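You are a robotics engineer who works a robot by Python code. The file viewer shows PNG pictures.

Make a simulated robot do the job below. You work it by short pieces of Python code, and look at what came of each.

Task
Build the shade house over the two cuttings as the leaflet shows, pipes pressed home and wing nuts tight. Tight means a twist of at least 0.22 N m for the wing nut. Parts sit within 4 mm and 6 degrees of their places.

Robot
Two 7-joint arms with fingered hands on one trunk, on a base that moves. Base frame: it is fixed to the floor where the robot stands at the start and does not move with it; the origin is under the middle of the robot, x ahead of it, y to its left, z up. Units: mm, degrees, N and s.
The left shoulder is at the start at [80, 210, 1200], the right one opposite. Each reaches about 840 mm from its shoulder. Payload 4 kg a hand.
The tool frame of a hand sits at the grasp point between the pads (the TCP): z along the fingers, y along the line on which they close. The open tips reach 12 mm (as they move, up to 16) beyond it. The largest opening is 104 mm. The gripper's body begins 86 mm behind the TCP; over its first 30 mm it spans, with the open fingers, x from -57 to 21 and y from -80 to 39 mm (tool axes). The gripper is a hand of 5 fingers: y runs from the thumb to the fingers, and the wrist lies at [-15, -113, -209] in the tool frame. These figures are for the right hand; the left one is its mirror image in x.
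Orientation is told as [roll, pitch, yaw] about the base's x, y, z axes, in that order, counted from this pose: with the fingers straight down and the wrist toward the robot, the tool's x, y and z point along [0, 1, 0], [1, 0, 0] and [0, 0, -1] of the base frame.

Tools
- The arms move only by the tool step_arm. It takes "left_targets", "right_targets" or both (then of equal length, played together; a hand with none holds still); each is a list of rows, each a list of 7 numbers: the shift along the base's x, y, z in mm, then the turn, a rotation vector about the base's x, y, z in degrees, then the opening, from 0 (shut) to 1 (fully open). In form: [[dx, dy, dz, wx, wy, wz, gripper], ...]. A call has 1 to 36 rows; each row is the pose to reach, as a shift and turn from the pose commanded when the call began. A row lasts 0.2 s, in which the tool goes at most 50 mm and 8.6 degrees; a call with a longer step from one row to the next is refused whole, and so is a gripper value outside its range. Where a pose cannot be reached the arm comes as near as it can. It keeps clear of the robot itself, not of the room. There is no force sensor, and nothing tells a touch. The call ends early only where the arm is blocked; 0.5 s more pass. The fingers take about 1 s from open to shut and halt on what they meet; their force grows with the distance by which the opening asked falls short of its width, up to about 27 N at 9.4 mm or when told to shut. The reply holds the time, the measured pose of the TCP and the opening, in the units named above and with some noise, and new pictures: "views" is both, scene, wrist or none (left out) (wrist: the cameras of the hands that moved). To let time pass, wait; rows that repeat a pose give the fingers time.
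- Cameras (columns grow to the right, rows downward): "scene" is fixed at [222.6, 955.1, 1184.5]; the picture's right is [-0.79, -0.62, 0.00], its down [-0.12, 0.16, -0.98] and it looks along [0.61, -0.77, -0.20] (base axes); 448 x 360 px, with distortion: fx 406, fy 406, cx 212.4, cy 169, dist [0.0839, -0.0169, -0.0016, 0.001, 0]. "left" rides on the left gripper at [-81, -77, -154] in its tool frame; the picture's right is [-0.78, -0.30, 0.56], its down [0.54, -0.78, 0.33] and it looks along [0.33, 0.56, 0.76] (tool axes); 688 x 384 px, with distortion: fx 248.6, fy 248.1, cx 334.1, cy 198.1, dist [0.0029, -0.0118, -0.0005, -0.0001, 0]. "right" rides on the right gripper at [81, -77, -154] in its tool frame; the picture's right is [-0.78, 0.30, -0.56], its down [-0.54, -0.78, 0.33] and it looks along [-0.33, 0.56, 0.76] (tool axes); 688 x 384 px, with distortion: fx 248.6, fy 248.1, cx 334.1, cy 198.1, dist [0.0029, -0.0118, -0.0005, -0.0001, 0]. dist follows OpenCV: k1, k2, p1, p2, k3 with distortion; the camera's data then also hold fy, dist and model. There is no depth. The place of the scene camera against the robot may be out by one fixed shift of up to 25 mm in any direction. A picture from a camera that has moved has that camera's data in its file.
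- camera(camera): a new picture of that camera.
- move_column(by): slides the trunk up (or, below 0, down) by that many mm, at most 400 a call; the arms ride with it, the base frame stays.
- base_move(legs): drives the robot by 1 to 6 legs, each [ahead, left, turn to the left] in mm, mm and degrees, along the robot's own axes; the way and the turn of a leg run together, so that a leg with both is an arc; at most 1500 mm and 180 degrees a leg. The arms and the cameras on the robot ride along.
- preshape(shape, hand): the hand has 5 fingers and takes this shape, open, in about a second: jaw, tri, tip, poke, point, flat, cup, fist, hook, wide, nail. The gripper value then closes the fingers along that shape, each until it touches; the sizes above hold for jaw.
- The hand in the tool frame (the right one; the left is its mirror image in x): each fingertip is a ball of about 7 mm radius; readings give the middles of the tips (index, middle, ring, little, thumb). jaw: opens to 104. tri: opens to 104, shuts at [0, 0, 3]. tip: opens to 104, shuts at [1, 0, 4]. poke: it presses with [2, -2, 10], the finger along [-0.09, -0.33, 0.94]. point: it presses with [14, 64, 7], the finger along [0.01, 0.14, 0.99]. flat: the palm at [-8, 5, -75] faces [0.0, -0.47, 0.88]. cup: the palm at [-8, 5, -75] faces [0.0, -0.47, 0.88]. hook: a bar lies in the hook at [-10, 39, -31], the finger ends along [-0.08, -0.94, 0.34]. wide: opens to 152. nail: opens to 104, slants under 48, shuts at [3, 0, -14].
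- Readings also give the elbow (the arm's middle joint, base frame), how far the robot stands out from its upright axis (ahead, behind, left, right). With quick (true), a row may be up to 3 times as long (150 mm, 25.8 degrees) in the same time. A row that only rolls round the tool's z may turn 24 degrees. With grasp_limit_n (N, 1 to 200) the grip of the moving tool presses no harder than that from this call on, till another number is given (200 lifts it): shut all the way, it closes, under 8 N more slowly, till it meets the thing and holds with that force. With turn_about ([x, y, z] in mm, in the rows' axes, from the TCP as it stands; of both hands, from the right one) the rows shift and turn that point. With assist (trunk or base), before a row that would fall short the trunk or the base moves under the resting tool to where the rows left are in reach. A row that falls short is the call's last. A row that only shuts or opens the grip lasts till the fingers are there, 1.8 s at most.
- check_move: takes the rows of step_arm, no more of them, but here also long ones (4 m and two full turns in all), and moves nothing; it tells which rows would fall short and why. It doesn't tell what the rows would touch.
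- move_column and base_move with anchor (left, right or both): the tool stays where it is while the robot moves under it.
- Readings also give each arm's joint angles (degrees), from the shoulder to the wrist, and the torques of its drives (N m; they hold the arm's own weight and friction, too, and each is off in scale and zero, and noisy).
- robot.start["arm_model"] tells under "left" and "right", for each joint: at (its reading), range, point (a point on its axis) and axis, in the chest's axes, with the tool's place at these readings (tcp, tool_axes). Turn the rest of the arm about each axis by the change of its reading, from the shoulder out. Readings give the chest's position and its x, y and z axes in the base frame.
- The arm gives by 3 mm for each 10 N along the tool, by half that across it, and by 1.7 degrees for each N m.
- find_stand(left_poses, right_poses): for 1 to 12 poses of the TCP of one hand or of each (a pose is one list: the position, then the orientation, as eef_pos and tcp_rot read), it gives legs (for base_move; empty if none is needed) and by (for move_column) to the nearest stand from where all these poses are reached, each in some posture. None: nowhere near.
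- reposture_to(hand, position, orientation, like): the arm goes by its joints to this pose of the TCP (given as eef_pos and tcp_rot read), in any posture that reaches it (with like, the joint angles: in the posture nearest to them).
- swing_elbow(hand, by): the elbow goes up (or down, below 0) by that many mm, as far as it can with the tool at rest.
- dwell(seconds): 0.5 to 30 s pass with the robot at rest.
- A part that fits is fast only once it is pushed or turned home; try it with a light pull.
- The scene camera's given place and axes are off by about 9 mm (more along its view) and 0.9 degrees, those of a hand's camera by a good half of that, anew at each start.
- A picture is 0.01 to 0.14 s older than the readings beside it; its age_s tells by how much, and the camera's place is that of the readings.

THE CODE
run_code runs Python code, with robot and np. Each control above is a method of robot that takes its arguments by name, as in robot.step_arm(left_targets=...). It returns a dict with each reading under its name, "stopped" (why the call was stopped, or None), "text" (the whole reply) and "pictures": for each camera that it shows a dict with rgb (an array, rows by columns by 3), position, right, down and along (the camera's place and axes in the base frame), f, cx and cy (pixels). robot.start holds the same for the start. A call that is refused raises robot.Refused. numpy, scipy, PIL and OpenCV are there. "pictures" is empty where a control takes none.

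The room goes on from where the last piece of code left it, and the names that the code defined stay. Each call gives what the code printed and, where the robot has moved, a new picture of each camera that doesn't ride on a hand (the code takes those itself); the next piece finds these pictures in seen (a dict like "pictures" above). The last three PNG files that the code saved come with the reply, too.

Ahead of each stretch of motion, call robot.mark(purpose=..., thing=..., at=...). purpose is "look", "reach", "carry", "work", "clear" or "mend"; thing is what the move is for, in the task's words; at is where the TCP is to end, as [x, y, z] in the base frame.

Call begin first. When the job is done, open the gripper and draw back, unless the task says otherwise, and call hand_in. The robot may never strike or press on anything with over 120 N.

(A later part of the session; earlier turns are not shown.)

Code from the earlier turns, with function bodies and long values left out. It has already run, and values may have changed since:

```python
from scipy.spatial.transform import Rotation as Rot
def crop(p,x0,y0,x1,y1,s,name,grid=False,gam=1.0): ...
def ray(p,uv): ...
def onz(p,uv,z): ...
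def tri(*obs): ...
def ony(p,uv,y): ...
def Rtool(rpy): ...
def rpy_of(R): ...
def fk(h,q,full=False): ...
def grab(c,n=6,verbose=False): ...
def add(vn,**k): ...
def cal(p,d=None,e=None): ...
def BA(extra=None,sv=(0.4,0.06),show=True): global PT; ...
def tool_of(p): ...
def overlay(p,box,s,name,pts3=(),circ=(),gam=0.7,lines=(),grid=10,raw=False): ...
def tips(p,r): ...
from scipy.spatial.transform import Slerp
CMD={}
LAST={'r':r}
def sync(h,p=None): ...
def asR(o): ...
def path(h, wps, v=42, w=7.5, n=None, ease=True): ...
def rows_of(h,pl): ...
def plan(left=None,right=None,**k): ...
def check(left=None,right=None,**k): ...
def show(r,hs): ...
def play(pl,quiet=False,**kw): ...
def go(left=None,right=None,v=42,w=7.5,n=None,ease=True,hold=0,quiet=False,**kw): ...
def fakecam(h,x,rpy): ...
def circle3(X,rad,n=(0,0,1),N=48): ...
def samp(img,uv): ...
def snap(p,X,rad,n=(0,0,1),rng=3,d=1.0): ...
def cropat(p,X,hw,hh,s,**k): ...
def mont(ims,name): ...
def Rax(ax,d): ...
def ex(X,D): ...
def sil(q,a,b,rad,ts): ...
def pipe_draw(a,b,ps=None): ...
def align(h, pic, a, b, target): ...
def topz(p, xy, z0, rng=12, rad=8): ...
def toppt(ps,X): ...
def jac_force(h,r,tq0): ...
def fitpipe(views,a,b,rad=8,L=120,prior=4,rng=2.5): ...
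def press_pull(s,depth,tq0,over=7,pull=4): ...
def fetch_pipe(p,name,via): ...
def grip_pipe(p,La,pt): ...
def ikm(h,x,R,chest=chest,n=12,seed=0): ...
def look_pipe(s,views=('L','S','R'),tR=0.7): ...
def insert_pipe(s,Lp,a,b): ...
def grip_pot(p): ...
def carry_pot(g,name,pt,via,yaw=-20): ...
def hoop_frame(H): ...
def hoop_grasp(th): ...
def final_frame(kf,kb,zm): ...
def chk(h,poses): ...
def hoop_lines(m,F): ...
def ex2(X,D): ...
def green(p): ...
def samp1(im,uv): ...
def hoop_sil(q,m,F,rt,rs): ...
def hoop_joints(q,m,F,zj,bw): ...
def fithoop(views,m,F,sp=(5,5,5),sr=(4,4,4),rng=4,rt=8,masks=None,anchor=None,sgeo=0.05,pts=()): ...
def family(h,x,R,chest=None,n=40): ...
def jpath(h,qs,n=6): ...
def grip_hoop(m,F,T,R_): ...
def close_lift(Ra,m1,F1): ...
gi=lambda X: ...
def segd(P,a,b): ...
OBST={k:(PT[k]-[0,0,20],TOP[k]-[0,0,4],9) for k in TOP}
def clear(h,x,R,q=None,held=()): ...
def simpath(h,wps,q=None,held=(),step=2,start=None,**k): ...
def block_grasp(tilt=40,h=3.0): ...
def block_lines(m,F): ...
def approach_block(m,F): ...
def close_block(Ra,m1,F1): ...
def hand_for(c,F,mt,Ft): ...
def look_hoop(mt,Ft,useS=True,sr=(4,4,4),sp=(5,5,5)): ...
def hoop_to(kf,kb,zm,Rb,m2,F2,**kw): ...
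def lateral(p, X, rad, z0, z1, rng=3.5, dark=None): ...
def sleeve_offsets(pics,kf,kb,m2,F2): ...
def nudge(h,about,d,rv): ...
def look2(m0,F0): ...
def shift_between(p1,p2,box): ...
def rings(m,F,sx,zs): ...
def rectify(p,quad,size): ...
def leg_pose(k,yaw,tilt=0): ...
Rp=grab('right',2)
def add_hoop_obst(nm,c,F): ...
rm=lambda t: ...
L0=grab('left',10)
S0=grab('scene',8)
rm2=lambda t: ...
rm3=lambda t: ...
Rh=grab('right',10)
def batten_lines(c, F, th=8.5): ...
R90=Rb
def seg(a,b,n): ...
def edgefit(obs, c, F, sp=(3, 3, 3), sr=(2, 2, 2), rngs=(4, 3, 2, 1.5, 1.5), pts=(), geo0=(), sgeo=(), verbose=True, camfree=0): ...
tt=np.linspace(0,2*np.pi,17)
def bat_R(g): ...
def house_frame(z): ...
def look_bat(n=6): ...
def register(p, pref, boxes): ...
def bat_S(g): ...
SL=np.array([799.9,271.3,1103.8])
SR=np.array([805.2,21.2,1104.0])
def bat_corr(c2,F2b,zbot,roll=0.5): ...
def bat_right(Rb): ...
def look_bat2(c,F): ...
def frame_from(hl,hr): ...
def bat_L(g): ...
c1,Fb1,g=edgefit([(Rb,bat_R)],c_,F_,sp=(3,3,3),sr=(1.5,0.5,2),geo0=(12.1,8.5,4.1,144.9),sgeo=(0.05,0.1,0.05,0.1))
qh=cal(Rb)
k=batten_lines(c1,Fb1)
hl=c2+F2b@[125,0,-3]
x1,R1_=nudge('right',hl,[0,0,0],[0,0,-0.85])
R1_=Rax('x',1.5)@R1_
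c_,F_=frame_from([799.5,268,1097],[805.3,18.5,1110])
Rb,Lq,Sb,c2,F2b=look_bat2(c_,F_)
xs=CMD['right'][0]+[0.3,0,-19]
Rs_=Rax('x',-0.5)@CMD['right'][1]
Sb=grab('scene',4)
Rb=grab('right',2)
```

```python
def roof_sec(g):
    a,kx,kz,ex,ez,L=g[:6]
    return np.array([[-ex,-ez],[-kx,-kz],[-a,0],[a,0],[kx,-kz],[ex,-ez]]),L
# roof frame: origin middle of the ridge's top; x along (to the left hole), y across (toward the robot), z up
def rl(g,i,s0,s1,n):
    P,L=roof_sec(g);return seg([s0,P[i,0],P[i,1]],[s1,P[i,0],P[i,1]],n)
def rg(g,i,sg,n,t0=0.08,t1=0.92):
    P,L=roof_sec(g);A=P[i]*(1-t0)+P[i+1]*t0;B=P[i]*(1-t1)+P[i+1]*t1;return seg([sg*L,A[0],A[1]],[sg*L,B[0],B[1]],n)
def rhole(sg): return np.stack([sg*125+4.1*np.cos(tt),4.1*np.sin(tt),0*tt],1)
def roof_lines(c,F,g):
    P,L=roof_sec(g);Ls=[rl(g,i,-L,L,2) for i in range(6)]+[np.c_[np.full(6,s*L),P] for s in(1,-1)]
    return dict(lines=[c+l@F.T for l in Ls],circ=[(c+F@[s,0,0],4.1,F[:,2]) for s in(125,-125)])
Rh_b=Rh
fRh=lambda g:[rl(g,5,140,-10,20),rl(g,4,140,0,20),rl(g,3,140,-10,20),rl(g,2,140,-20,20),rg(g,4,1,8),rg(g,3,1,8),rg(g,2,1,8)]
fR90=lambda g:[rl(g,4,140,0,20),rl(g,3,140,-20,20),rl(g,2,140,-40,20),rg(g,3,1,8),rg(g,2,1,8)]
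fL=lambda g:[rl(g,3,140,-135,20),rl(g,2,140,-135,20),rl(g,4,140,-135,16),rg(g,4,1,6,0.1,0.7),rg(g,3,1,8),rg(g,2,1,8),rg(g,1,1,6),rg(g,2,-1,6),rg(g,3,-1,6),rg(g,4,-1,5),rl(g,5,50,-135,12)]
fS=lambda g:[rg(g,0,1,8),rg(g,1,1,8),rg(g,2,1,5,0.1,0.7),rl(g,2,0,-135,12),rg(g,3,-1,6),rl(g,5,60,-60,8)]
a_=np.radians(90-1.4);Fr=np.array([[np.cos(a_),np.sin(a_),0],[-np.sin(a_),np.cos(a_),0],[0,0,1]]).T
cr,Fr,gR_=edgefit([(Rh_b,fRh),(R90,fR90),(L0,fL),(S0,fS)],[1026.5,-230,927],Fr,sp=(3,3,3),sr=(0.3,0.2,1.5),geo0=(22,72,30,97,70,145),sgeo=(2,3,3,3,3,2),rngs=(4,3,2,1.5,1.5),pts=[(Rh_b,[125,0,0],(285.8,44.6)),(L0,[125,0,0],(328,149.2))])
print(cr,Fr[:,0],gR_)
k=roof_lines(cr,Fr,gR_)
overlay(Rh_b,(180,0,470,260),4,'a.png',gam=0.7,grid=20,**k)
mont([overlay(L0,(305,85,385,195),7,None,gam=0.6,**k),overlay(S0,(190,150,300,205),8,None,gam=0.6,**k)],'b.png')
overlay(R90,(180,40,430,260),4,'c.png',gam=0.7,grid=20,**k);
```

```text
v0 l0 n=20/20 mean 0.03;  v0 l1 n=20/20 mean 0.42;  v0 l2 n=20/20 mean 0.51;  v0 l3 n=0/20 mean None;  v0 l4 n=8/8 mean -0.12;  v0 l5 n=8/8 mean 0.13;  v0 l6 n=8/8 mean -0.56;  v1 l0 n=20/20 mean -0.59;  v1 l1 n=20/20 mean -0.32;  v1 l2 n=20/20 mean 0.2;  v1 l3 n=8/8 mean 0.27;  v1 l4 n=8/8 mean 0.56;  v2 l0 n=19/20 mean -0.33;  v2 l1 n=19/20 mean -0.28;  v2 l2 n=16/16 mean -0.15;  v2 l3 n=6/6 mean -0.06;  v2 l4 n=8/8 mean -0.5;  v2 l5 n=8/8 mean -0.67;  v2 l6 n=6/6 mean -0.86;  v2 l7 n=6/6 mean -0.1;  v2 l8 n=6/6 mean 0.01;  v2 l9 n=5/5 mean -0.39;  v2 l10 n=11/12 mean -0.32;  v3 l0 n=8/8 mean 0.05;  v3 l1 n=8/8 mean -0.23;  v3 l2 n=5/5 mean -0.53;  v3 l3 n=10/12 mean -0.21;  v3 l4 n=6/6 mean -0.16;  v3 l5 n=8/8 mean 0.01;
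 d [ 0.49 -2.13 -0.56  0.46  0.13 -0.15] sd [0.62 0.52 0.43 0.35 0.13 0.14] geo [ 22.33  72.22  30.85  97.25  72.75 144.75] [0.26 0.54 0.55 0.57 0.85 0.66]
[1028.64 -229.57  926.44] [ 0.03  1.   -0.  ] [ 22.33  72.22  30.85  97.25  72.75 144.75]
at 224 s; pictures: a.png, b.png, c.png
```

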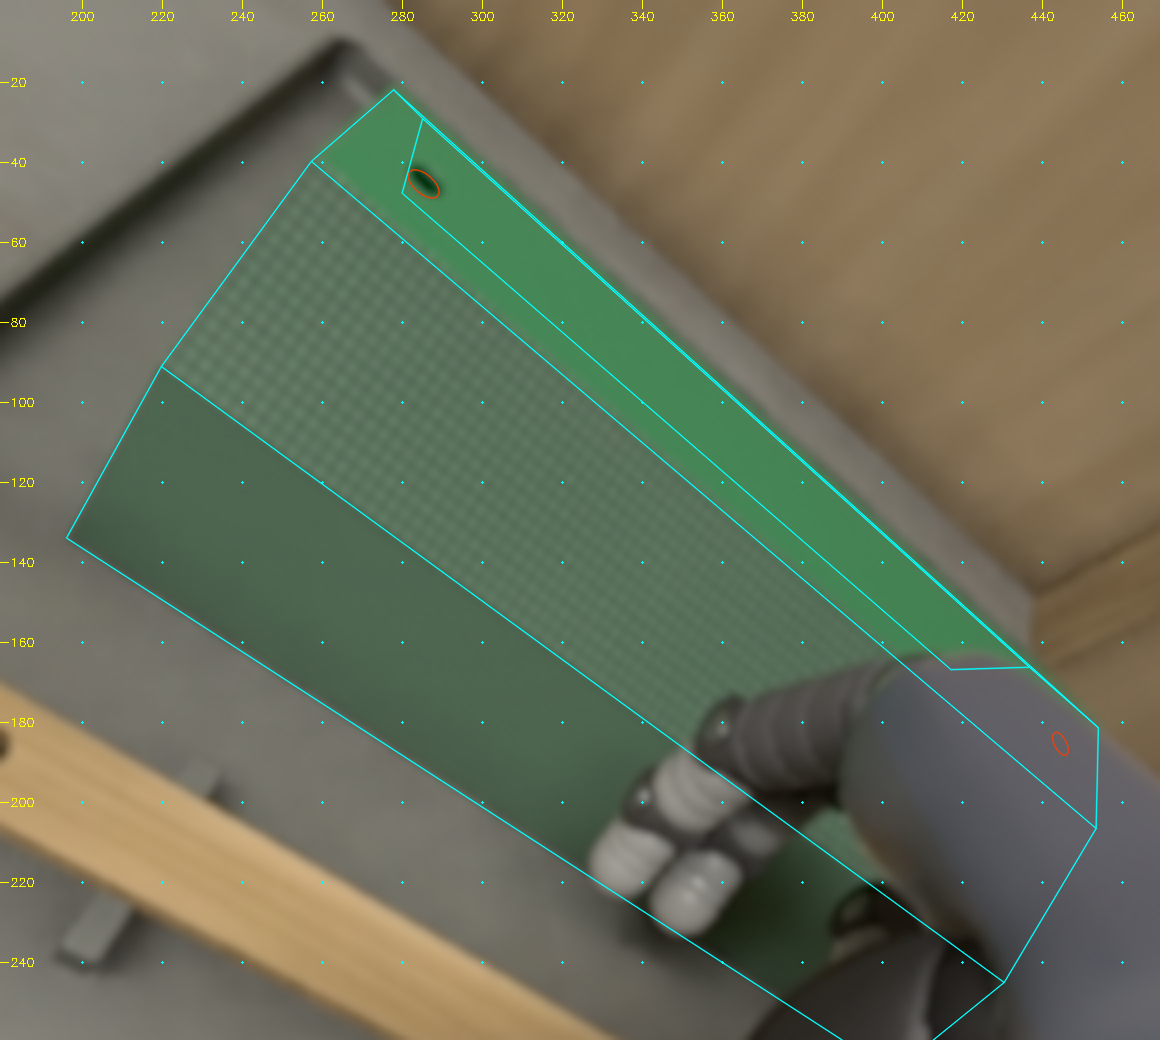

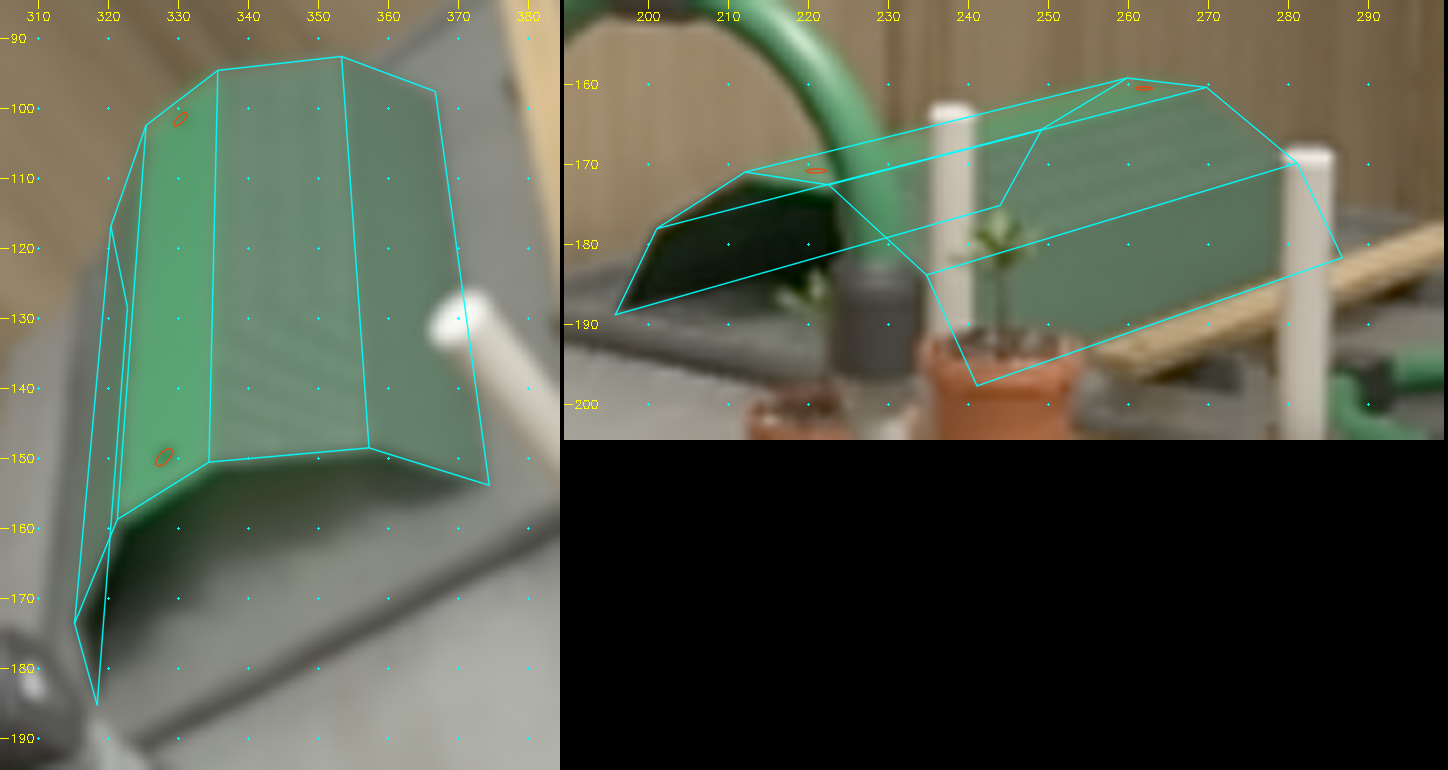

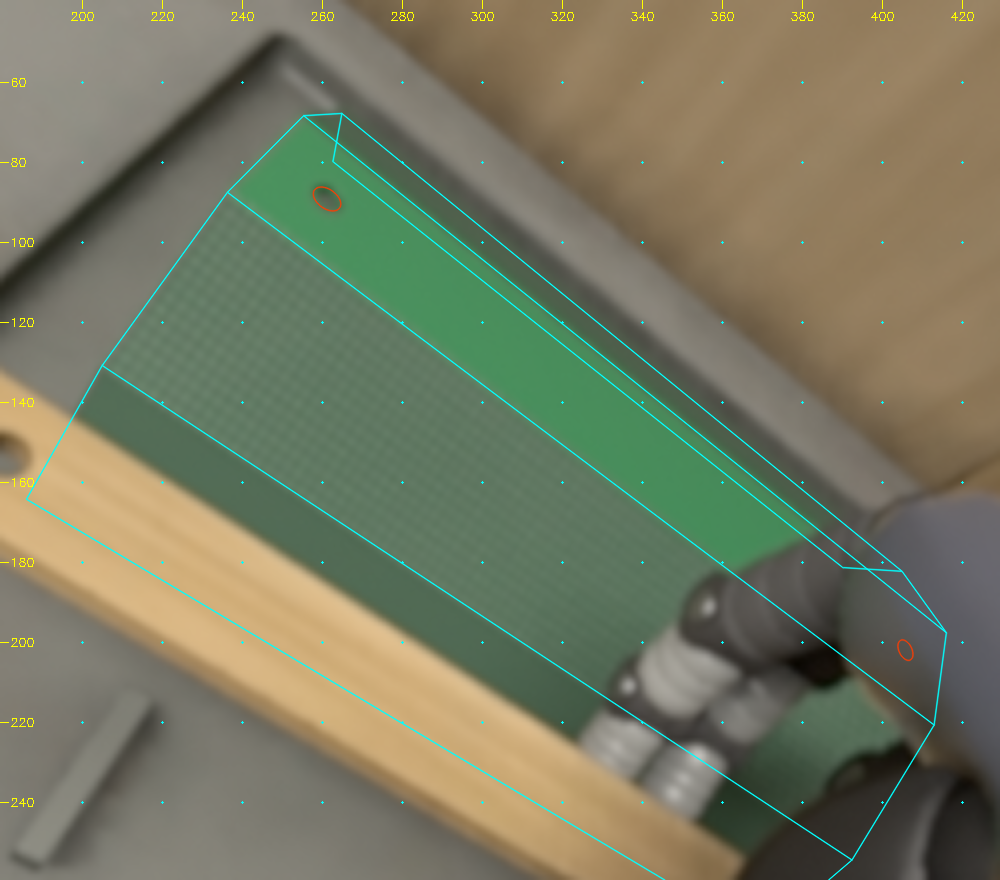

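```python
gRoof=gR_.copy()
robot.mark(purpose='clear',thing='ridge batten',at=[815,135,1140])
r=go(right=[(xs+[0,0,2],Rs_,0.42)],n=2,ease=False,hold=1)
r=go(right=[(xs+[6,-3,35],Rs_,0.5),(xs+[25,-20,62],Rtool([0,0,0.5]),0.6)],left=[(CMD['left'][0]+[0,28,4],None,0.35)],v=30)
r=robot.preshape(shape='wide',hand='right');LAST['r']=r;CMD['right'][2]=1.0
print(r['right_fingertips'],r['right_opening'])
Sw=grab('scene',8);Lw=grab('left',8);Rw=grab('right',6)
tp=tips(Rw,r);k=dict(circ=[(t,7,None) for t in tp])
mont([cropat(Sw,tp.mean(0)+[0,0,30],50,45,8,gam=0.6,**k),overlay(Lw,(290,0,450,200),3.6,None,gam=0.6,**k)],'a.png')
overlay(Rw,(100,80,560,384),3,'b.png',gam=0.6,grid=20,**k);
```

```text
t=226.0 right pos [ 803.3  140.9 1083.9] rot [ 0.1 -1.9  1.4] open 43.3 err [-0.1  -1.93 -1.29] q [-54.  49.  10.  78. -33. -94.  32.] tq [0.26, 12.7, -0.86, 4.94, -0.45, 0.7, 0.08]
t=227.3 left pos [ 865.1  361.4 1115.1] rot [  0.1 -15.  -80.3] open 36.5 err [ 1.07 -1.15  2.19] q [ 51.  86. -85.  35. 135. -95. -94.] tq [-0.45, 16.05, 3.25, 0.67, 1.06, -0.08, 0.05]
t=227.3 right pos [ 828.3  119.6 1146. ] rot [0.3 0.1 0.9] open 60.5 err [-0.1  -3.23  0.81] q [ -50.   59.   10.   75.  -32. -100.   26.] tq [0.17, 13.31, -1.26, 4.94, -0.29, 0.8, 0.07]
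[[6.3, 80.6, -12.4], [-10.9, 79.3, -10.3], [-28.3, 79.0, -13.5], [-45.8, 68.8, -27.7], [-1.2, -83.5, -13.6]] 149.8
Traceback (most recent call last):
  File "code134", line 9, in <module>
    mont([cropat(Sw,tp.mean(0)+[0,0,30],50,45,8,gam=0.6,**k),overlay(Lw,(290,0,450,200),3.6,None,gam=0.6,**k)],'a.png')
                    ^^^^^^^
AttributeError: 'list' object has no attribute 'mean'
at 228 s; pictures: scene
```

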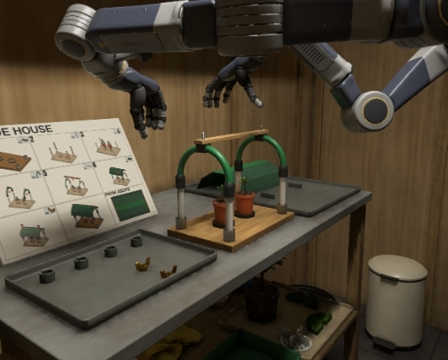

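```python
tp=np.array(tp);x,R=tool_of(Rw)
cv=x+R@[0,-1.5,-12-33];Fv=np.array([R[:,0],-R[:,1],-R[:,2]]).T
P,L=roof_sec(gRoof);k=dict(circ=[(t,7,None) for t in tp],lines=[cv+np.c_[np.full(6,s),P]@Fv.T for s in (3,)])
mont([cropat(Sw,tp.mean(0)+[0,0,30],50,45,8,gam=0.6,**k),overlay(Lw,(290,0,450,200),3.6,None,gam=0.6,**k)],'a.png')
overlay(Rw,(100,80,560,384),3,'b.png',gam=0.6,grid=20,**k);
```

```text
at 228 s; pictures: a.png, b.png
```

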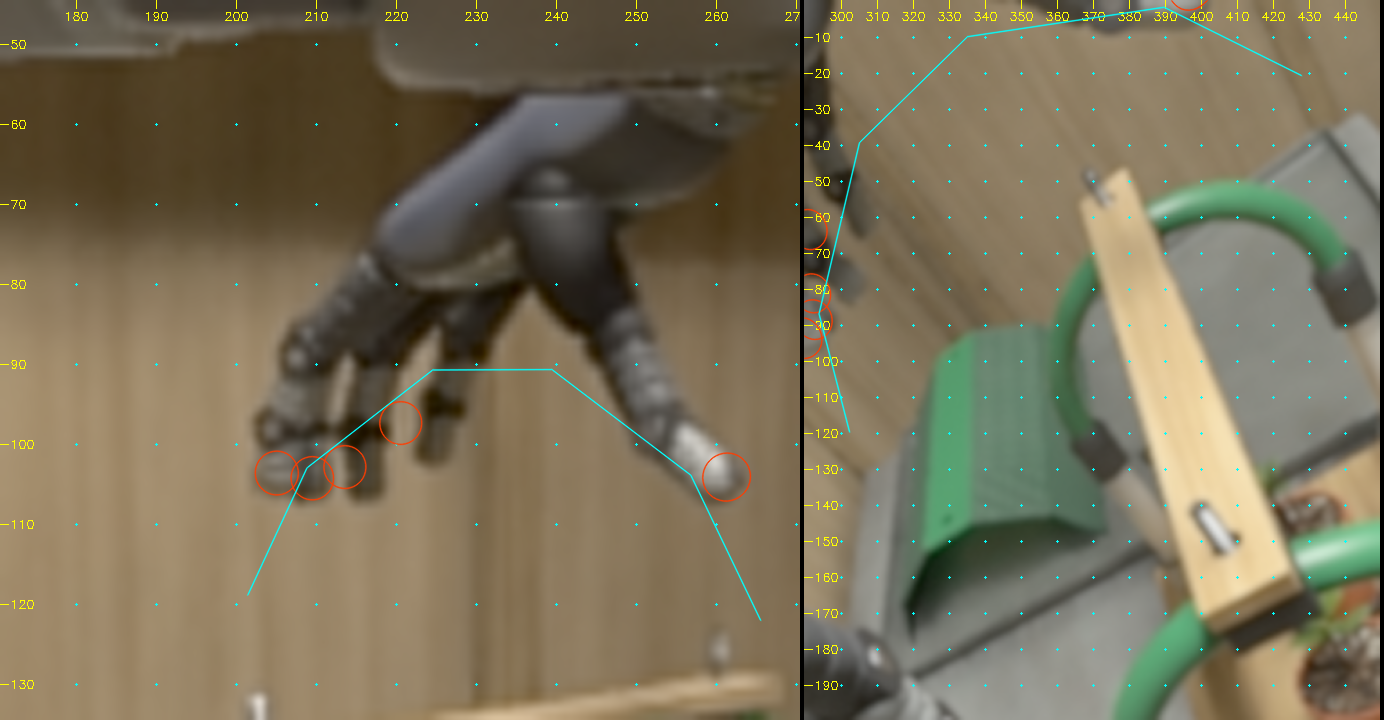

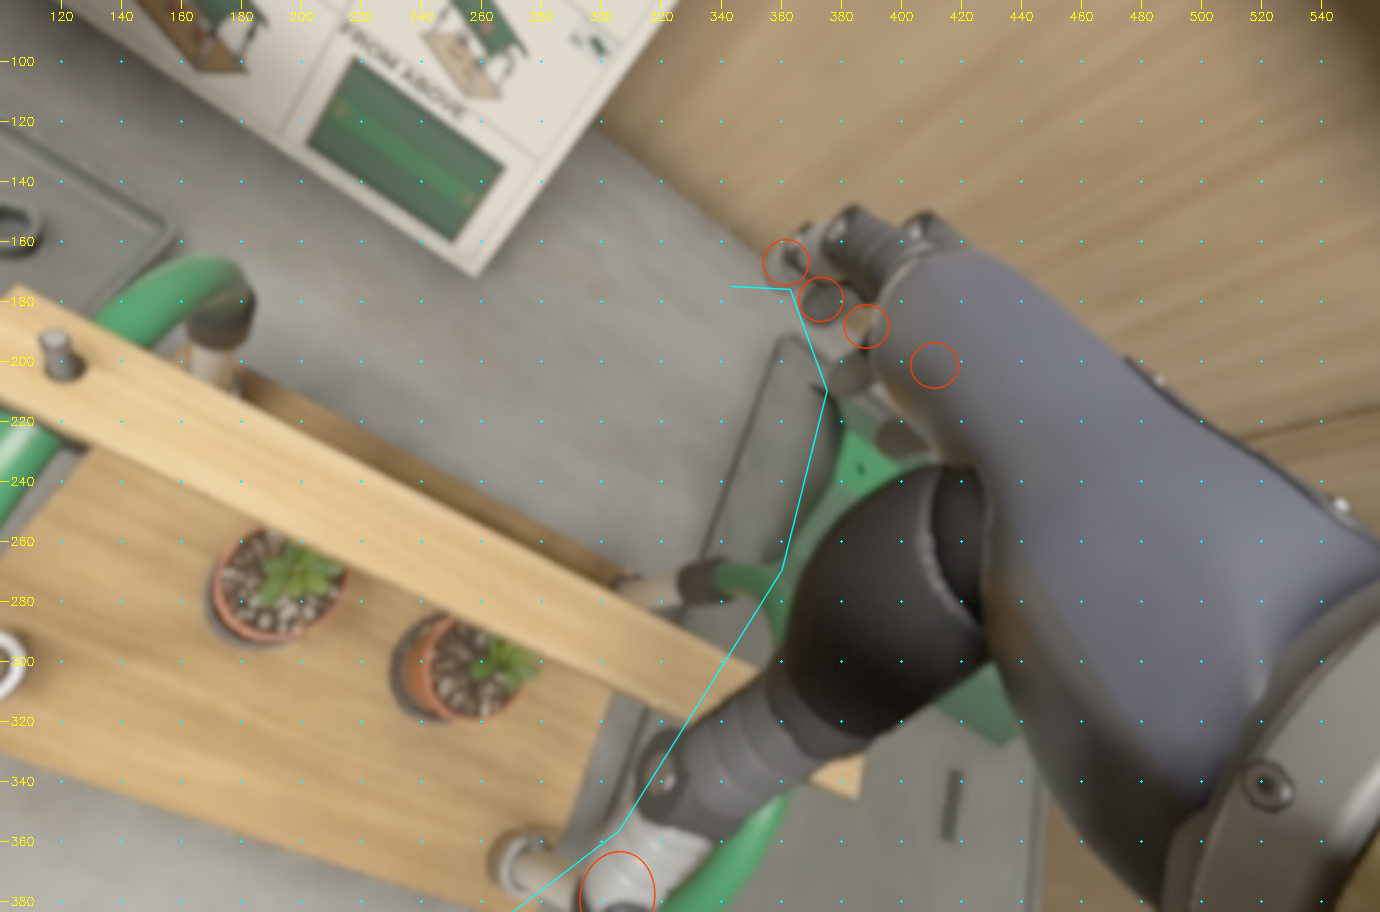

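```python
qs=cal(Sw);qr=cal(Rw)
def on_toolx(q,uv,xt):
    o,d=ray(q,uv);o=R.T@(o-x);d=R.T@d;t=(xt-o[0])/d[0];return (o+t*d)[1:].round(1)
for nm,uv,xt in (('th tip',(260.5,104),-1),('th IP',(253.3,98.3),-1),('th MCP',(247.5,86),-1),('ix tip',(205,103.5),6),('ix DIP',(204.5,97.8),6),('ix PIP',(207.8,89),6),('ix MCP',(220,75),6)):
    print(nm,on_toolx(qs,uv,xt))
print('IP right cam',on_toolx(qr,(321,338),6))
crop(Sw,195,55,275,115,16,'a.png',grid=5,gam=0.55);
```

```text
th tip [-81.5 -13.8]
th IP [-61.3 -26.9]
th MCP [-44.3 -55.8]
ix tip [ 81.  -12.6]
ix DIP [ 82.5 -27.1]
ix PIP [ 71.5 -49.3]
ix MCP [ 32.8 -83.2]
IP right cam [-63.7 -29.5]
at 228 s; pictures: a.png
```

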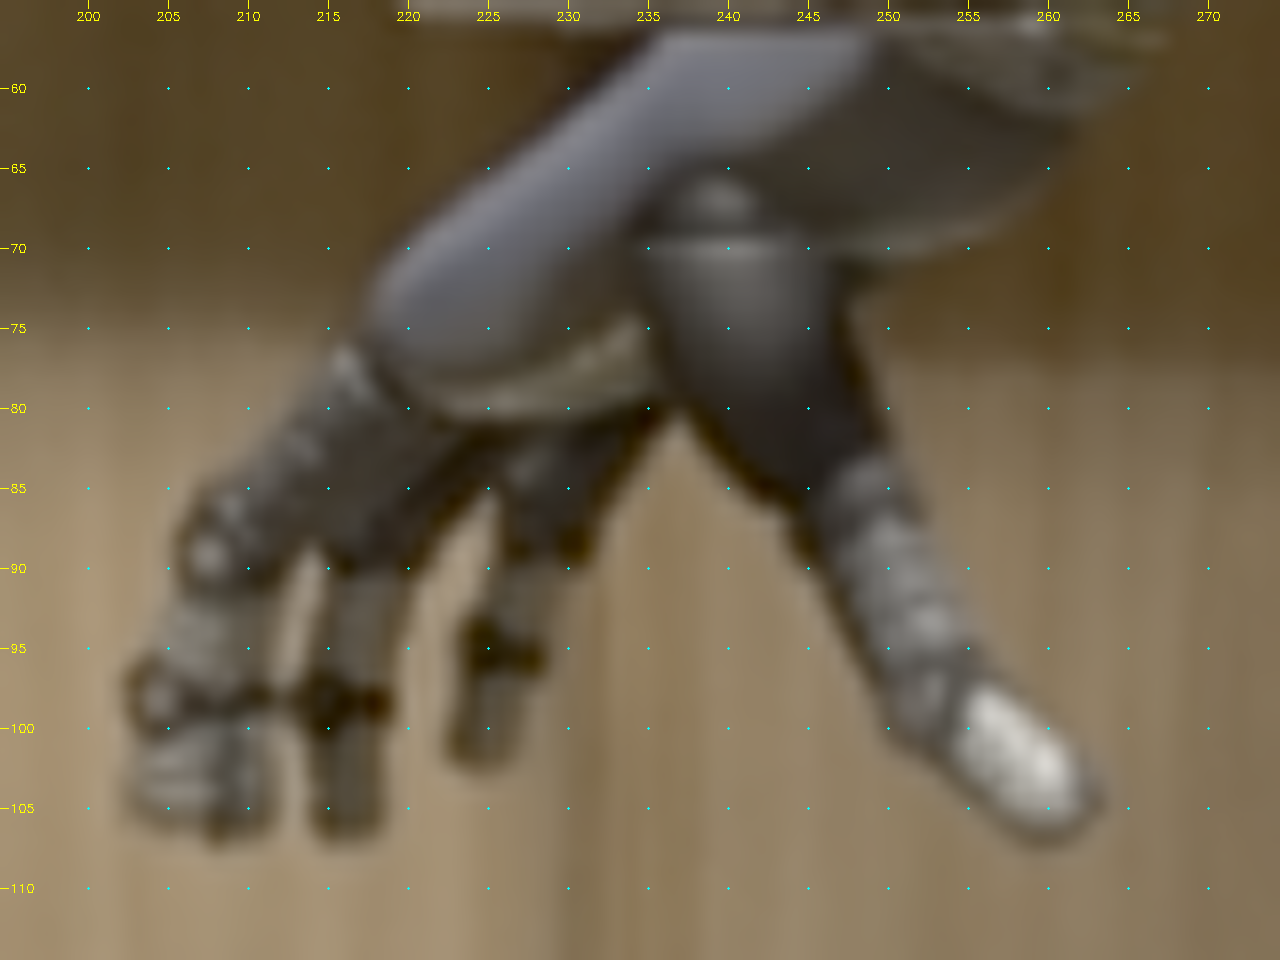

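```python
for k_ in [k_ for k_ in OBST if k_ in ('ring1','ring2')]: pass
OBST['batten']=(np.array([800.4,283,1082.]),np.array([807.2,4,1082.]),13)
def roof_hands(c,F,roll=13,sq=0,half=40,dz=-25):
    # tool poses with thumb and index sides on the gable edges; sq: over-travel of each hand
    out={}
    B=np.array([-F[:,1],F[:,0],F[:,2]]).T   # roof-fixed axes like the base's: ahead, left, up
    for h,s in (('left',1),('right',-1)):
        R=B@Rax('x',-s*roll)@Rax('z',s*4.0)@Rtool([0,0,0])
        # point midway between thumb and index axes at the height of the contact
        pt=np.array([-s*3.0,0,3.5-12.5]);P=c+B@[0,s*(gRoof[5]+7.4-sq),dz+12.5]
        out[h]=(P-R@pt,R)
    return out
Hp=roof_hands(cr,Fr);c_,F_=house_frame(1112);Hq=roof_hands(c_,F_)
for h in Hp: print(h,Hp[h][0],rpy_of(Hp[h][1]),Hq[h][0],rpy_of(Hq[h][1]))
sv=LAST['r']
for yb,zc in ((-100,1260),(-100,1309),(-160,1260),(-160,1309),(-230,1309)):
    ch=np.array([315,yb,zc]);LAST['r']=dict(sv);LAST['r']['chest position']=ch
    print('== stand',ch)
    for h in('left','right'):
        o=sorted([t for t in ikm(h,*Hp[h],ch,n=30) if t[0]>5],key=lambda t:t[2][2])
        for m_,q,el in ([o[0],o[len(o)//2],o[-2],o[-1]] if len(o)>3 and h=='left' else o[:1]):
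            c=clear(h,*Hp[h],q);print('  ',h,round(m_),q.round(),el.round(),round(c[0]),c[1:])
LAST['r']=sv
```

```text
left [1032.38  -76.62  904.15] [-13.07   1.37   2.35] [ 799.92  296.64 1090.06] [-12.97   0.9    5.27]
right [1024.13 -382.59  904.86] [12.81  1.35 -5.45] [ 807.26   -9.35 1090.06] [12.97  0.9  -2.52]
== stand [ 315 -100 1260]
   left 30 [-13.  58.  -1.  32.   2. -53.  20.] [ 630.   53. 1085.] -41 ('arm', 'batten')
   left 30 [-24.  61.  38.  32. -25. -51.   8.] [ 621.   -6. 1102.] -28 ('arm', 'batten')
   left 28 [   1.   82. -119.   32.  -86.   32. -133.] [ 690.  131. 1227.] 12 ('arm', 'hAstud')
   left 27 [   1.   82. -120.   32.  -84.   32. -133.] [ 690.  130. 1229.] 13 ('arm', 'hAstud')
   right 37 [ 12.  55.   4.  39.  15. -60.  -9.] [ 621. -359. 1071.] 36 ('hand10', 'table')
== stand [ 315 -100 1309]
   left 21 [-13.  58.  -2.  23.   2. -43.  20.] [ 631.   53. 1135.] -31 ('arm', 'hAstud')
   left 21 [-21.  60.  39.  23. -26. -42.  10.] [ 625.    6. 1149.] -14 ('arm', 'batten')
   left 20 [  -3.   75. -119.   22.  -81.   28. -139.] [ 685.  110. 1240.] 14 ('arm', 'hAstud')
   left 20 [  -3.   75. -120.   22.  -80.   28. -139.] [ 685.  109. 1242.] 15 ('arm', 'hAstud')
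   right 28 [ 12.  54.   4.  30.  16. -51. -12.] [ 619. -358. 1117.] 36 ('hand10', 'table')
== stand [ 315 -160 1260]
   left 36 [ -8.  55.   1.  38.   5. -56.  12.] [ 625.   17. 1073.] -43 ('arm', 'batten')
   left 36 [-21.  59.  43.  38. -22. -54.  -2.] [ 623.  -52. 1096.] -16 ('arm', 'batten')
   left 12 [-21.  87. 135.  38.  82.  30. 157.] [ 668.  -72. 1260.] 29 ('hand0', 'hA6')
   left 7 [-20.  88. 140.  38.  76.  28. 158.] [ 671.  -65. 1267.] 29 ('hand0', 'hA6')
   right 41 [  5.  52.   3.  43.  11. -60.  -1.] [ 616. -392. 1060.] 36 ('hand10', 'table')
== stand [ 315 -160 1309]
   left 27 [ -8.  54.   1.  29.   6. -47.  11.] [ 623.   17. 1119.] -26 ('arm', 'batten')
   left 27 [-19.  59.  46.  29. -24. -45.  -3.] [ 624.  -44. 1141.] -7 ('arm', 'batten')
   left 12 [-19.  79. 132.  29.  84.  27. 160.] [ 669.  -61. 1264.] 29 ('hand0', 'hA6')
   left 10 [-18.  80. 137.  29.  79.  26. 161.] [ 671.  -56. 1270.] 29 ('hand0', 'hA6')
   right 34 [  5.  51.   4.  36.  12. -52.  -3.] [ 612. -391. 1105.] 36 ('hand10', 'table')
== stand [ 315 -230 1309]
   left 30 [ -1.  53.   3.  32.  11. -49.   1.] [ 621.  -24. 1114.] -20 ('arm', 'batten')
   left 30 [-12.  57.  46.  32. -17. -48. -13.] [ 630.  -86. 1137.] 4 ('arm', 'batten')
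   left 16 [  15.   75. -116.   32.  -76.   26. -156.] [ 670.   73. 1243.] 12 ('arm', 'hAstud')
   left 7 [-11.  81. 140.  32.  85.  29. 146.] [ 683.  -89. 1277.] 29 ('hand0', 'hA6')
   right 35 [ -2.  50.   4.  37.   6. -51.   7.] [ 609. -432. 1101.] 36 ('hand10', 'table')
at 228 s; pictures: none, as the robot has not moved
```

```python
c=robot.check_move(left_targets=[[0,-10,0,0,0,0,0.35]]);print(c.keys())
qs=cal(Sw)
print('table front-right top corner',onz(qs,(372,192),854),' leg at shelf', [ (z,ony(qs,(361,285),y).round()) for z,y in ((0,-400),)])
HC={'left':dict(roll=9,pitch=6),'right':dict(roll=13,pitch=0)}
def roof_hands(c,F,sq=0,dz=-25):
    out={};B=np.array([-F[:,1],F[:,0],F[:,2]]).T
    for h,s in (('left',1),('right',-1)):
        R=B@Rax('x',-s*HC[h]['roll'])@Rax('y',HC[h]['pitch'])@Rax('z',s*HC[h].get('yaw',4.0))@Rtool([0,0,0])
        pt=np.array([-s*3.0,0,3.5-12.5]);P=c+B@[0,s*(gRoof[5]+7.4-sq),dz+12.5]
        out[h]=(P-R@pt,R)
    return out
Hp=roof_hands(cr,Fr);Hq=roof_hands(*house_frame(1112))
for h in Hp: print(h,Hp[h][0],rpy_of(Hp[h][1]),'wrist',Hp[h][0]+Hp[h][1]@[15 if h=='left' else -15,-113,-209])
sv=LAST['r']
for ch in ((325,-130,1309),(325,-170,1309),(325,-130,1270)):
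    ch=np.array(ch);LAST['r']=dict(sv);LAST['r']['chest position']=ch
    print('== stand',ch)
    for h in('left',):
        o=sorted([t for t in ikm(h,*Hp[h],ch,n=60) if t[0]>5],key=lambda t:t[1][2])
        last=-999
        for m_,q,el in o:
            if q[2]-last>14: c=clear(h,*Hp[h],q);print('  ',h,round(m_),q.round(),el.round(),round(c[0]),c[1:]);last=q[2]
    for h in ('left','right'):
        o=sorted([t for t in ikm(h,*Hq[h],ch+[0,0,130],n=30) if t[0]>5],key=lambda t:t[1][2])
        for m_,q,el in o[::max(1,len(o)//4)]: print('   place',h,round(m_),q.round(),el.round())
LAST['r']=sv
```

```text
dict_keys(['stopped', 'text', 'every row is in reach', 'left fingertips at the last pose, as now bent (base frame)', 'pictures'])
table front-right top corner [ 634.   -410.47  854.  ]  leg at shelf [(0, array([ 646., -400.,  521.]))]
left [1031.46  -75.92  904.31] [-8.72  7.01  1.48] wrist [ 943.07  -31.66 1120.88]
right [1024.13 -382.59  904.86] [12.81  1.35 -5.45] wrist [ 910.6  -433.   1107.94]
== stand [ 325 -130 1309]
   left 8 [  -4.   79. -139.   21.  -53.   33. -151.] [ 700.   70. 1266.] 33 ('hand10', 'table')
   left 19 [  -2.   76. -118.   21.  -77.   37. -148.] [ 696.   87. 1245.] 29 ('arm', 'hAstud')
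   left 19 [ -3.  65. -54.  21.  43. -47.  27.] [ 669.   83. 1171.] -2 ('arm', 'hAstud')
   left 19 [ -5.  62. -37.  21.  29. -49.  24.] [ 661.   68. 1157.] -7 ('arm', 'hAstud')
   left 19 [-11.  61.  -5.  21.   4. -51.  17.] [ 650.   34. 1145.] -7 ('arm', 'hAstud')
   left 19 [-13.  61.  10.  21.  -7. -50.  14.] [ 647.   16. 1146.] -3 ('arm', 'batten')
   left 19 [-16.  62.  26.  21. -20. -50.  11.] [ 645.   -2. 1151.] 1 ('arm', 'batten')
   left 19 [-19.  63.  43.  21. -33. -49.   7.] [ 645.  -20. 1161.] 7 ('arm', 'batten')
   left 19 [-22.  68.  76.  21. -61. -44.   2.] [ 651.  -45. 1194.] 24 ('arm', 'batten')
   left 19 [-22.  75. 111.  21. -95. -38.  -0.] [ 666.  -47. 1237.] 33 ('hand10', 'table')
   place left 18 [  74.   97. -129.   84.  113.  -22.    3.] [ 470.  367. 1490.]
   place left 23 [ 36.  30.   7.  84.  21. -92. -30.] [ 511.  153. 1169.]
   place left 20 [ 18.  33.  33.  84.   9. -95. -39.] [ 549.  114. 1179.]
   place left 20 [  2.  44.  63.  84.  -9. -95. -54.] [ 606.   67. 1219.]
   place left 18 [ -4.  65.  90.  84. 146.  87. 106.] [ 672.   38. 1313.]
   place right 23 [  -8.   91. -124.   82. -129.   54.  -59.] [ 701. -316. 1459.]
   place right 35 [-18.  34. -38.  82.  -4. -80.  63.] [ 552. -306. 1181.]
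   place right 6 [ -53.   29.   14.   82.  158.   75. -136.] [ 478. -234. 1169.]
   place right 27 [-80.  41.  58.  82. -39. -66.  27.] [ 420. -153. 1205.]
== stand [ 325 -170 1309]
   left 8 [   1.   80. -139.   25.  -52.   31. -154.] [ 700.   58. 1274.] 33 ('hand10', 'table')
   left 21 [   4.   76. -118.   25.  -77.   36. -151.] [ 694.   79. 1249.] 30 ('arm', 'hAstud')
   left 23 [  4.  63. -55.  25.  44. -48.  24.] [ 663.   71. 1164.] -5 ('arm', 'hAstud')
   left 23 [  1.  61. -38.  25.  31. -51.  20.] [ 656.   54. 1149.] -9 ('arm', 'hAstud')
   left 23 [ -7.  58.  -3.  25.   5. -53.  12.] [ 645.   11. 1135.] -7 ('arm', 'batten')
   left 23 [-12.  59.  19.  25. -10. -52.   6.] [ 643.  -18. 1138.] -1 ('arm', 'batten')
   left 23 [-15.  60.  36.  25. -23. -51.   2.] [ 643.  -39. 1147.] 7 ('arm', 'batten')
   left 23 [-18.  63.  53.  25. -37. -50.  -2.] [ 646.  -58. 1162.] 16 ('arm', 'batten')
   left 23 [-21.  68.  80.  25. -59. -45.  -7.] [ 655.  -78. 1195.] 32 ('arm', 'batten')
   left 23 [-20.  75. 111.  25. -88. -39. -10.] [ 670.  -78. 1240.] 33 ('hand10', 'table')
   place left 28 [  79.   90. -119.   77.  110.  -32.   -6.] [ 441.  336. 1448.]
   place left 23 [ 39.  34.   9.  77.  21. -92. -35.] [ 524.  133. 1181.]
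   place left 21 [ 23.  38.  34.  77.   7. -94. -45.] [ 566.   96. 1194.]
   place left 21 [ 10.  48.  61.  77. -11. -94. -58.] [ 620.   58. 1233.]
   place left 20 [  4.  67.  89.  77. 144.  86. 104.] [ 679.   38. 1322.]
   place right 21 [ -16.   92. -126.   74. -123.   53.  -59.] [ 694. -313. 1464.]
   place right 36 [-16.  45. -56.  74.   5. -79.  76.] [ 603. -343. 1219.]
   place right 38 [-43.  34.  -7.  74. -17. -77.  56.] [ 516. -280. 1180.]
   place right 41 [-66.  37.  30.  74. -32. -71.  43.] [ 462. -226. 1189.]
   place right 28 [-79.  45.  55.  74. -44. -64.  33.] [ 426. -179. 1218.]
== stand [ 325 -130 1270]
   left 5 [  -2.   86. -142.   29.  -52.   34. -148.] [ 703.   78. 1266.] 33 ('hand10', 'table')
   left 27 [   2.   81. -118.   29.  -80.   39. -143.] [ 700.  104. 1235.] 26 ('arm', 'hAstud')
   left 27 [  1.  66. -55.  29.  42. -54.  30.] [ 672.   97. 1138.] -12 ('arm', 'hAstud')
   left 27 [ -2.  63. -39.  29.  29. -56.  26.] [ 664.   80. 1122.] -20 ('arm', 'hAstud')
   left 27 [-11.  60.  -4.  29.   3. -58.  17.] [ 650.   34. 1106.] -19 ('arm', 'batten')
   left 27 [-16.  61.  16.  29. -12. -58.  12.] [ 644.    5. 1108.] -15 ('arm', 'batten')
   left 27 [-19.  62.  32.  29. -23. -57.   8.] [ 642.  -16. 1116.] -8 ('arm', 'batten')
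   left 27 [-23.  65.  51.  29. -38. -55.   3.] [ 642.  -40. 1134.] 3 ('arm', 'batten')
   left 27 [-26.  71.  78.  29. -60. -50.  -2.] [ 648.  -63. 1170.] 20 ('arm', 'batten')
   left 27 [-26.  79. 108.  29. -89. -42.  -5.] [ 661.  -67. 1219.] 33 ('hand10', 'table')
   place left 24 [  77.  100. -123.   86.  112.  -28.    5.] [ 453.  367. 1466.]
   place left 17 [ 36.  33.   6.  86.  21. -98. -27.] [ 524.  165. 1140.]
   place left 14 [  17.   37.   34.   86.    6. -101.  -38.] [ 567.  119. 1152.]
   place left 15 [   3.   48.   60.   86.  -12. -100.  -53.] [ 620.   71. 1194.]
   place left 22 [ -4.  69.  88.  86. 142.  91. 107.] [ 680.   37. 1294.]
   place right 28 [  -6.   95. -119.   85. -125.   58.  -63.] [ 700. -329. 1438.]
   place right 29 [ -9.  43. -53.  85.   6. -86.  70.] [ 600. -326. 1174.]
   place right 31 [-38.  33.  -7.  85. -15. -84.  50.] [ 518. -253. 1137.]
   place right 37 [-65.  36.  32.  85. -29. -78.  35.] [ 462. -190. 1147.]
   place right 27 [-80.  46.  59.  85. -42. -70.  24.] [ 422. -134. 1184.]
at 228 s; pictures: scene
```

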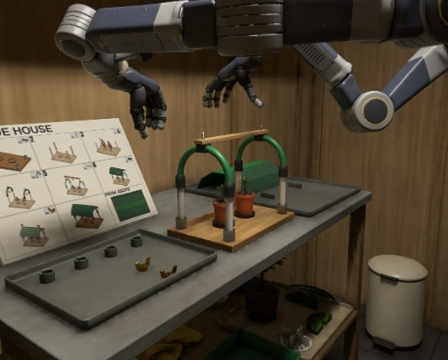

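```python
qp=cal(Rp)
def onx(q,uv,X):
    o,d=ray(q,uv);return o+d*(X-o[0])/d[0]
qw=cal(Rw);print('wall foot',onz(qw,(330,143),854),onz(qw,(300,122),854))
for X in (1170,1200):
    b=[onx(qp,u,X) for u in ((222,185),(500,198),(680,207))];z=np.mean([p[2] for p in b]);print(X,[p.round() for p in b],[onz(qp,u,z).round() for u in ((175,134),(400,127),(680,118))])
mont([cropat(Lw,np.array([801,269,1095.]),14,14,18,gam=0.8),cropat(Lw,np.array([807,18.5,1095.]),14,14,18,gam=0.8),cropat(Rw,np.array([801,269,1095.]),20,20,12,gam=0.8)],'a.png')
mont([cropat(Sw,np.array([801,269,1092.]),12,12,24,gam=0.8),cropat(Sw,np.array([807,18.5,1092.]),12,12,24,gam=0.8)],'b.png')
```

```text
wall foot [1225.8   85.2  854. ] [1218.16  178.22  854.  ]
1170 [array([1170.,  943., 1466.]), array([1170.,   34., 1485.]), array([1170., -310., 1491.])] [array([ 949., 1000., 1481.]), array([ 951.,  272., 1481.]), array([ 945., -185., 1481.])]
1200 [array([1200.,  984., 1493.]), array([1200.,   25., 1513.]), array([1200., -338., 1519.])] [array([ 967., 1045., 1508.]), array([ 969.,  277., 1508.]), array([ 963., -206., 1508.])]
at 228 s; pictures: a.png, b.png
```

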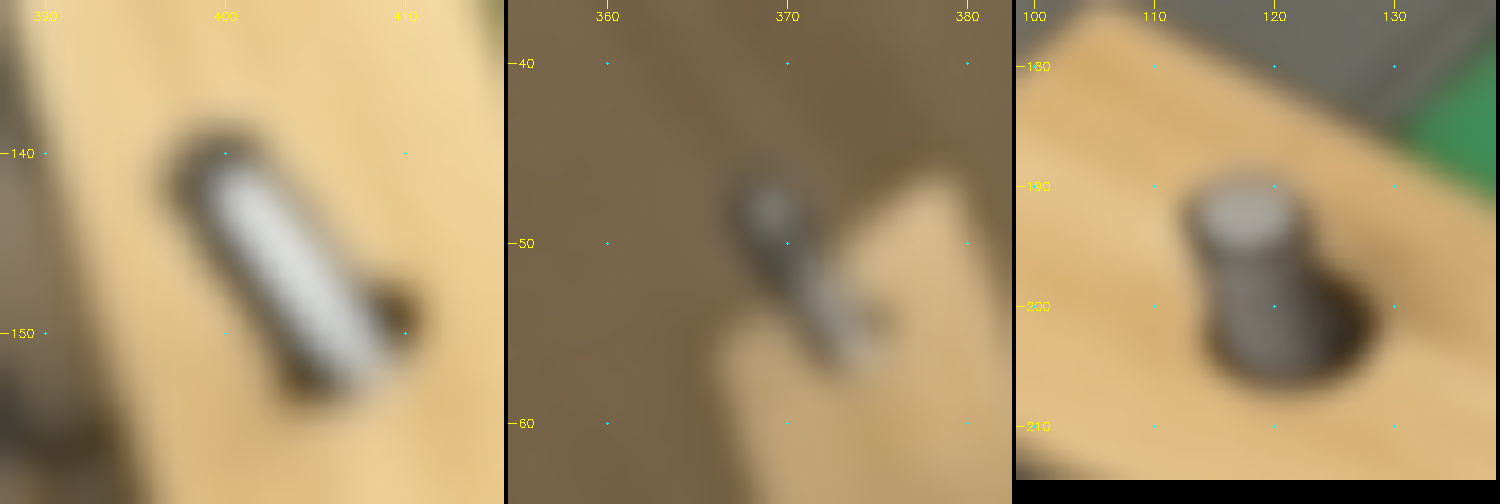

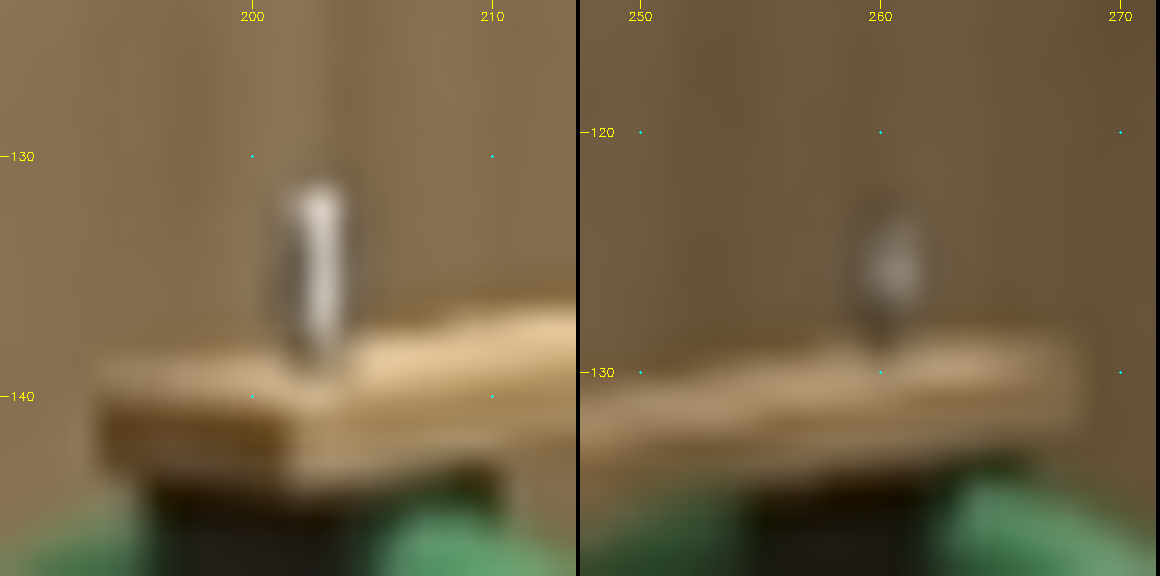

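```python
print('L',tri((cal(Lw),(399.3,140.8)),(cal(Rw),(117.7,192.3)),(cal(Sw),(202.7,131.3))),tri((cal(Lw),(399.3,140.8)),(cal(Rw),(117.7,192.3))))
print('R',tri((cal(Lw),(368.6,47.3)),(cal(Sw),(260.3,123))))
Sstud=Sw
robot.mark(purpose='reach',thing='roof',at=[1028,-230,905])
r=robot.base_move(legs=[[20,-140,0]]);LAST['r']=r
print(r['stopped'],r['robot x, y, heading'],r['chest position'],r['left_joint angles'],r['left_elbow'],r['right_joint angles'])
Lm=grab('left',6);Rm=grab('right',6);sync('left',Lm);sync('right',Rm);print(CMD['left'][0],CMD['right'][0],r['left_eef_pos'],r['right_eef_pos'])
HC={'left':dict(roll=9,pitch=4),'right':dict(roll=13,pitch=0)}
Hh=roof_hands(cr+[0,0,45],Fr,sq=-12)
sl4=Slerp([0,1],Rot.from_matrix([CMD['left'][1],Hh['left'][1]]));rm4=lambda t:sl4(t).as_matrix()
WLr=[([935,170,1120],rm4(.3),0.45),([995,40,1090],rm4(.75),0.55),([1026,-50,1010],rm4(1),0.63),(*Hh['left'],0.63)]
WRr=[([880,-140,1140],None,0.85),([960,-310,1085],Rtool([7,0,-3]),0.6),([1016,-388,1005],Hh['right'][1],0.43),(*Hh['right'],0.43)]
ql_=simpath('left',WLr);qr_=simpath('right',WRr);check(left=WLr,right=WRr)
```

```text
L (array([ 800.6,  269.2, 1103.6]), [0.6, 0.7, 0.8]) (array([ 800.6,  268.9, 1102.6]), [0.2, 0.2])
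R (array([ 803.8,   25.1, 1104.8]), [1.0, 1.0])
None [323.5, -140.4, -0.1] [328.5, -136.9, 1309.3] [51.3, 86.3, -84.6, 35.0, 135.2, -95.2, -94.4] [577.1, 317.9, 1288.4] [-49.6, 59.1, 10.3, 74.8, -32.4, -100.3, 25.7]
[ 885.17  222.77 1113.49] [ 848.74  -20.21 1145.14] [885.9, 221.3, 1115.6] [848.1, -20.7, 1146.0]
0 [ 895.  215. 1116.] [ 51.  86. -85.  36. 135. -92. -90.] 0 elbow [ 579.  316. 1289.] clear 70 hand9 hB6
2 [ 924.  185. 1120.] [ 51.  87. -87.  45. 134. -77. -72.] 0 elbow [ 577.  318. 1296.] clear 95 hand9 batten
4 [ 950.  145. 1118.] [ 50.  90. -91.  54. 130. -62. -51.] 0 elbow [ 583.  314. 1311.] clear 112 hand8 batten
6 [ 974.   93. 1107.] [  45.   94. -100.   60.  124.  -48.  -26.] 0 elbow [ 605.  295. 1337.] clear 121 hand8 batten
8 [ 996.   38. 1089.] [  34.  100. -112.   61.  117.  -38.    4.] 0 elbow [ 641.  249. 1369.] clear 111 hand9 hA7
10 [1019.  -29. 1041.] [  16.   99. -125.   52.  110.  -35.   33.] 0 elbow [ 684.  171. 1367.] clear 107 hand8 hA7
12 [1031.  -62.  969.] [   6.   89. -130.   40.  107.  -34.   42.] 0 elbow [ 703.  118. 1318.] clear 85 arm hAstud
13 [1032.  -64.  949.] [   5.   86. -130.   36.  107.  -33.   41.] 0 elbow [ 704.  111. 1302.] clear 70 arm hAstud
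0 [ 854.  -45. 1145.] [ -47.   58.   11.   77.  -31. -101.   23.] 0 elbow [ 567. -167. 1132.] clear 76 hand9 batten
2 [ 875. -125. 1141.] [ -40.   54.   15.   85.  -28. -101.   12.] 0 elbow [ 580. -197. 1117.] clear 133 hand9 batten
4 [ 904. -202. 1129.] [-31.  52.  20.  88. -22. -99.   4.] 0 elbow [ 595. -226. 1110.] clear 184 arm table
6 [ 940. -275. 1103.] [-22.  51.  25.  83. -16. -93.  -3.] 0 elbow [ 608. -257. 1107.] clear 181 arm table
8 [ 979. -339. 1067.] [-13.  52.  29.  72. -10. -84.  -9.] 0 elbow [ 625. -287. 1113.] clear 187 arm table
10 [1015. -387. 1008.] [ -5.  55.  33.  55.  -6. -72. -14.] 0 elbow [ 639. -319. 1123.] clear 139 hand10 table
12 [1024. -395.  950.] [ -2.  53.  33.  46.  -5. -63. -16.] 0 elbow [ 635. -329. 1116.] clear 81 hand10 table
14 rows: every row is in reach
left fingertips at the last pose, as now bent (base frame): [[1057.0, -71.0, 946.0], [1056.0, -54.0, 943.0], [1057.0, -38.0, 945.0], [1059.0, -21.0, 954.0], [1006.0, -67.0, 950.0]]
right fingertips at the last pose, as now bent (base frame): [[1105.0, -399.0, 964.0], [1104.0, -416.0, 960.0], [1104.0, -434.0, 959.0], [1096.0, -455.0, 976.0], [939.0, -390.0, 967.0]]
at 230 s; pictures: scene
```

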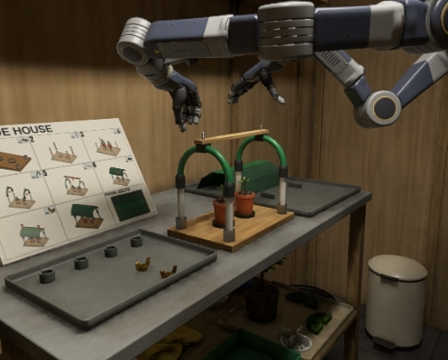

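```python
mont([cropat(Lm,np.array([801,269,1100.]),14,14,14,gam=0.8),cropat(Lm,np.array([807,18.5,1100.]),14,14,14,gam=0.8),cropat(Rm,np.array([807,18.5,1100.]),14,14,14,gam=0.8)],'a.png')
r=go(left=WLr,right=WRr,hold=1)
print(r['left_fingertips'],r['right_fingertips'],r['left_elbow'])
Lh2=grab('left',6);Rh2=grab('right',6);Sh2=grab('scene',4)
def roofov(p,r_,c,F):
    k=roof_lines(c,F,gRoof);k['circ']+=[(t,7,None) for t in tips(p,r_)];return k
mont([overlay(Lh2,(200,130,460,384),2.8,None,gam=0.7,grid=20,**roofov(Lh2,r,cr,Fr)),overlay(Rh2,(210,130,470,384),2.8,None,gam=0.7,grid=20,**roofov(Rh2,r,cr,Fr))],'b.png')
crop(Sh2,150,40,350,220,5,'c.png',gam=0.7);
```

```text
t=234.1 left pos [1032.3  -65.7  952.4] rot [-8.8  5.2  1.4] open 65.0 err [ 0.2  -1.76  3.15] q [   6.   85. -122.   38.   98.  -36.   42.] tq [-0.17, 16.99, 2.79, -1.94, -0.24, 0.69, -0.01]
t=234.1 right pos [1022.1 -395.2  950.9] rot [12.8  1.3 -5.3] open 66.1 err [-1.71 -0.61  1.02] q [ -2.  52.  33.  48.  -4. -63. -16.] tq [-0.11, 14.77, -1.63, 5.81, 0.44, 0.56, 0.06]
[[-6.4, 39.0, 4.0], [11.1, 39.7, 3.5], [27.3, 39.2, 0.1], [42.8, 40.4, -11.9], [-0.2, -40.6, 2.7]] [[6.1, 39.2, 3.7], [-10.8, 38.7, 3.7], [-26.8, 39.7, 0.3], [-43.4, 41.4, -11.1], [-0.4, -39.5, 3.6]] [701.7, 119.4, 1293.2]
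at 234 s; pictures: scene, a.png, b.png, c.png
```

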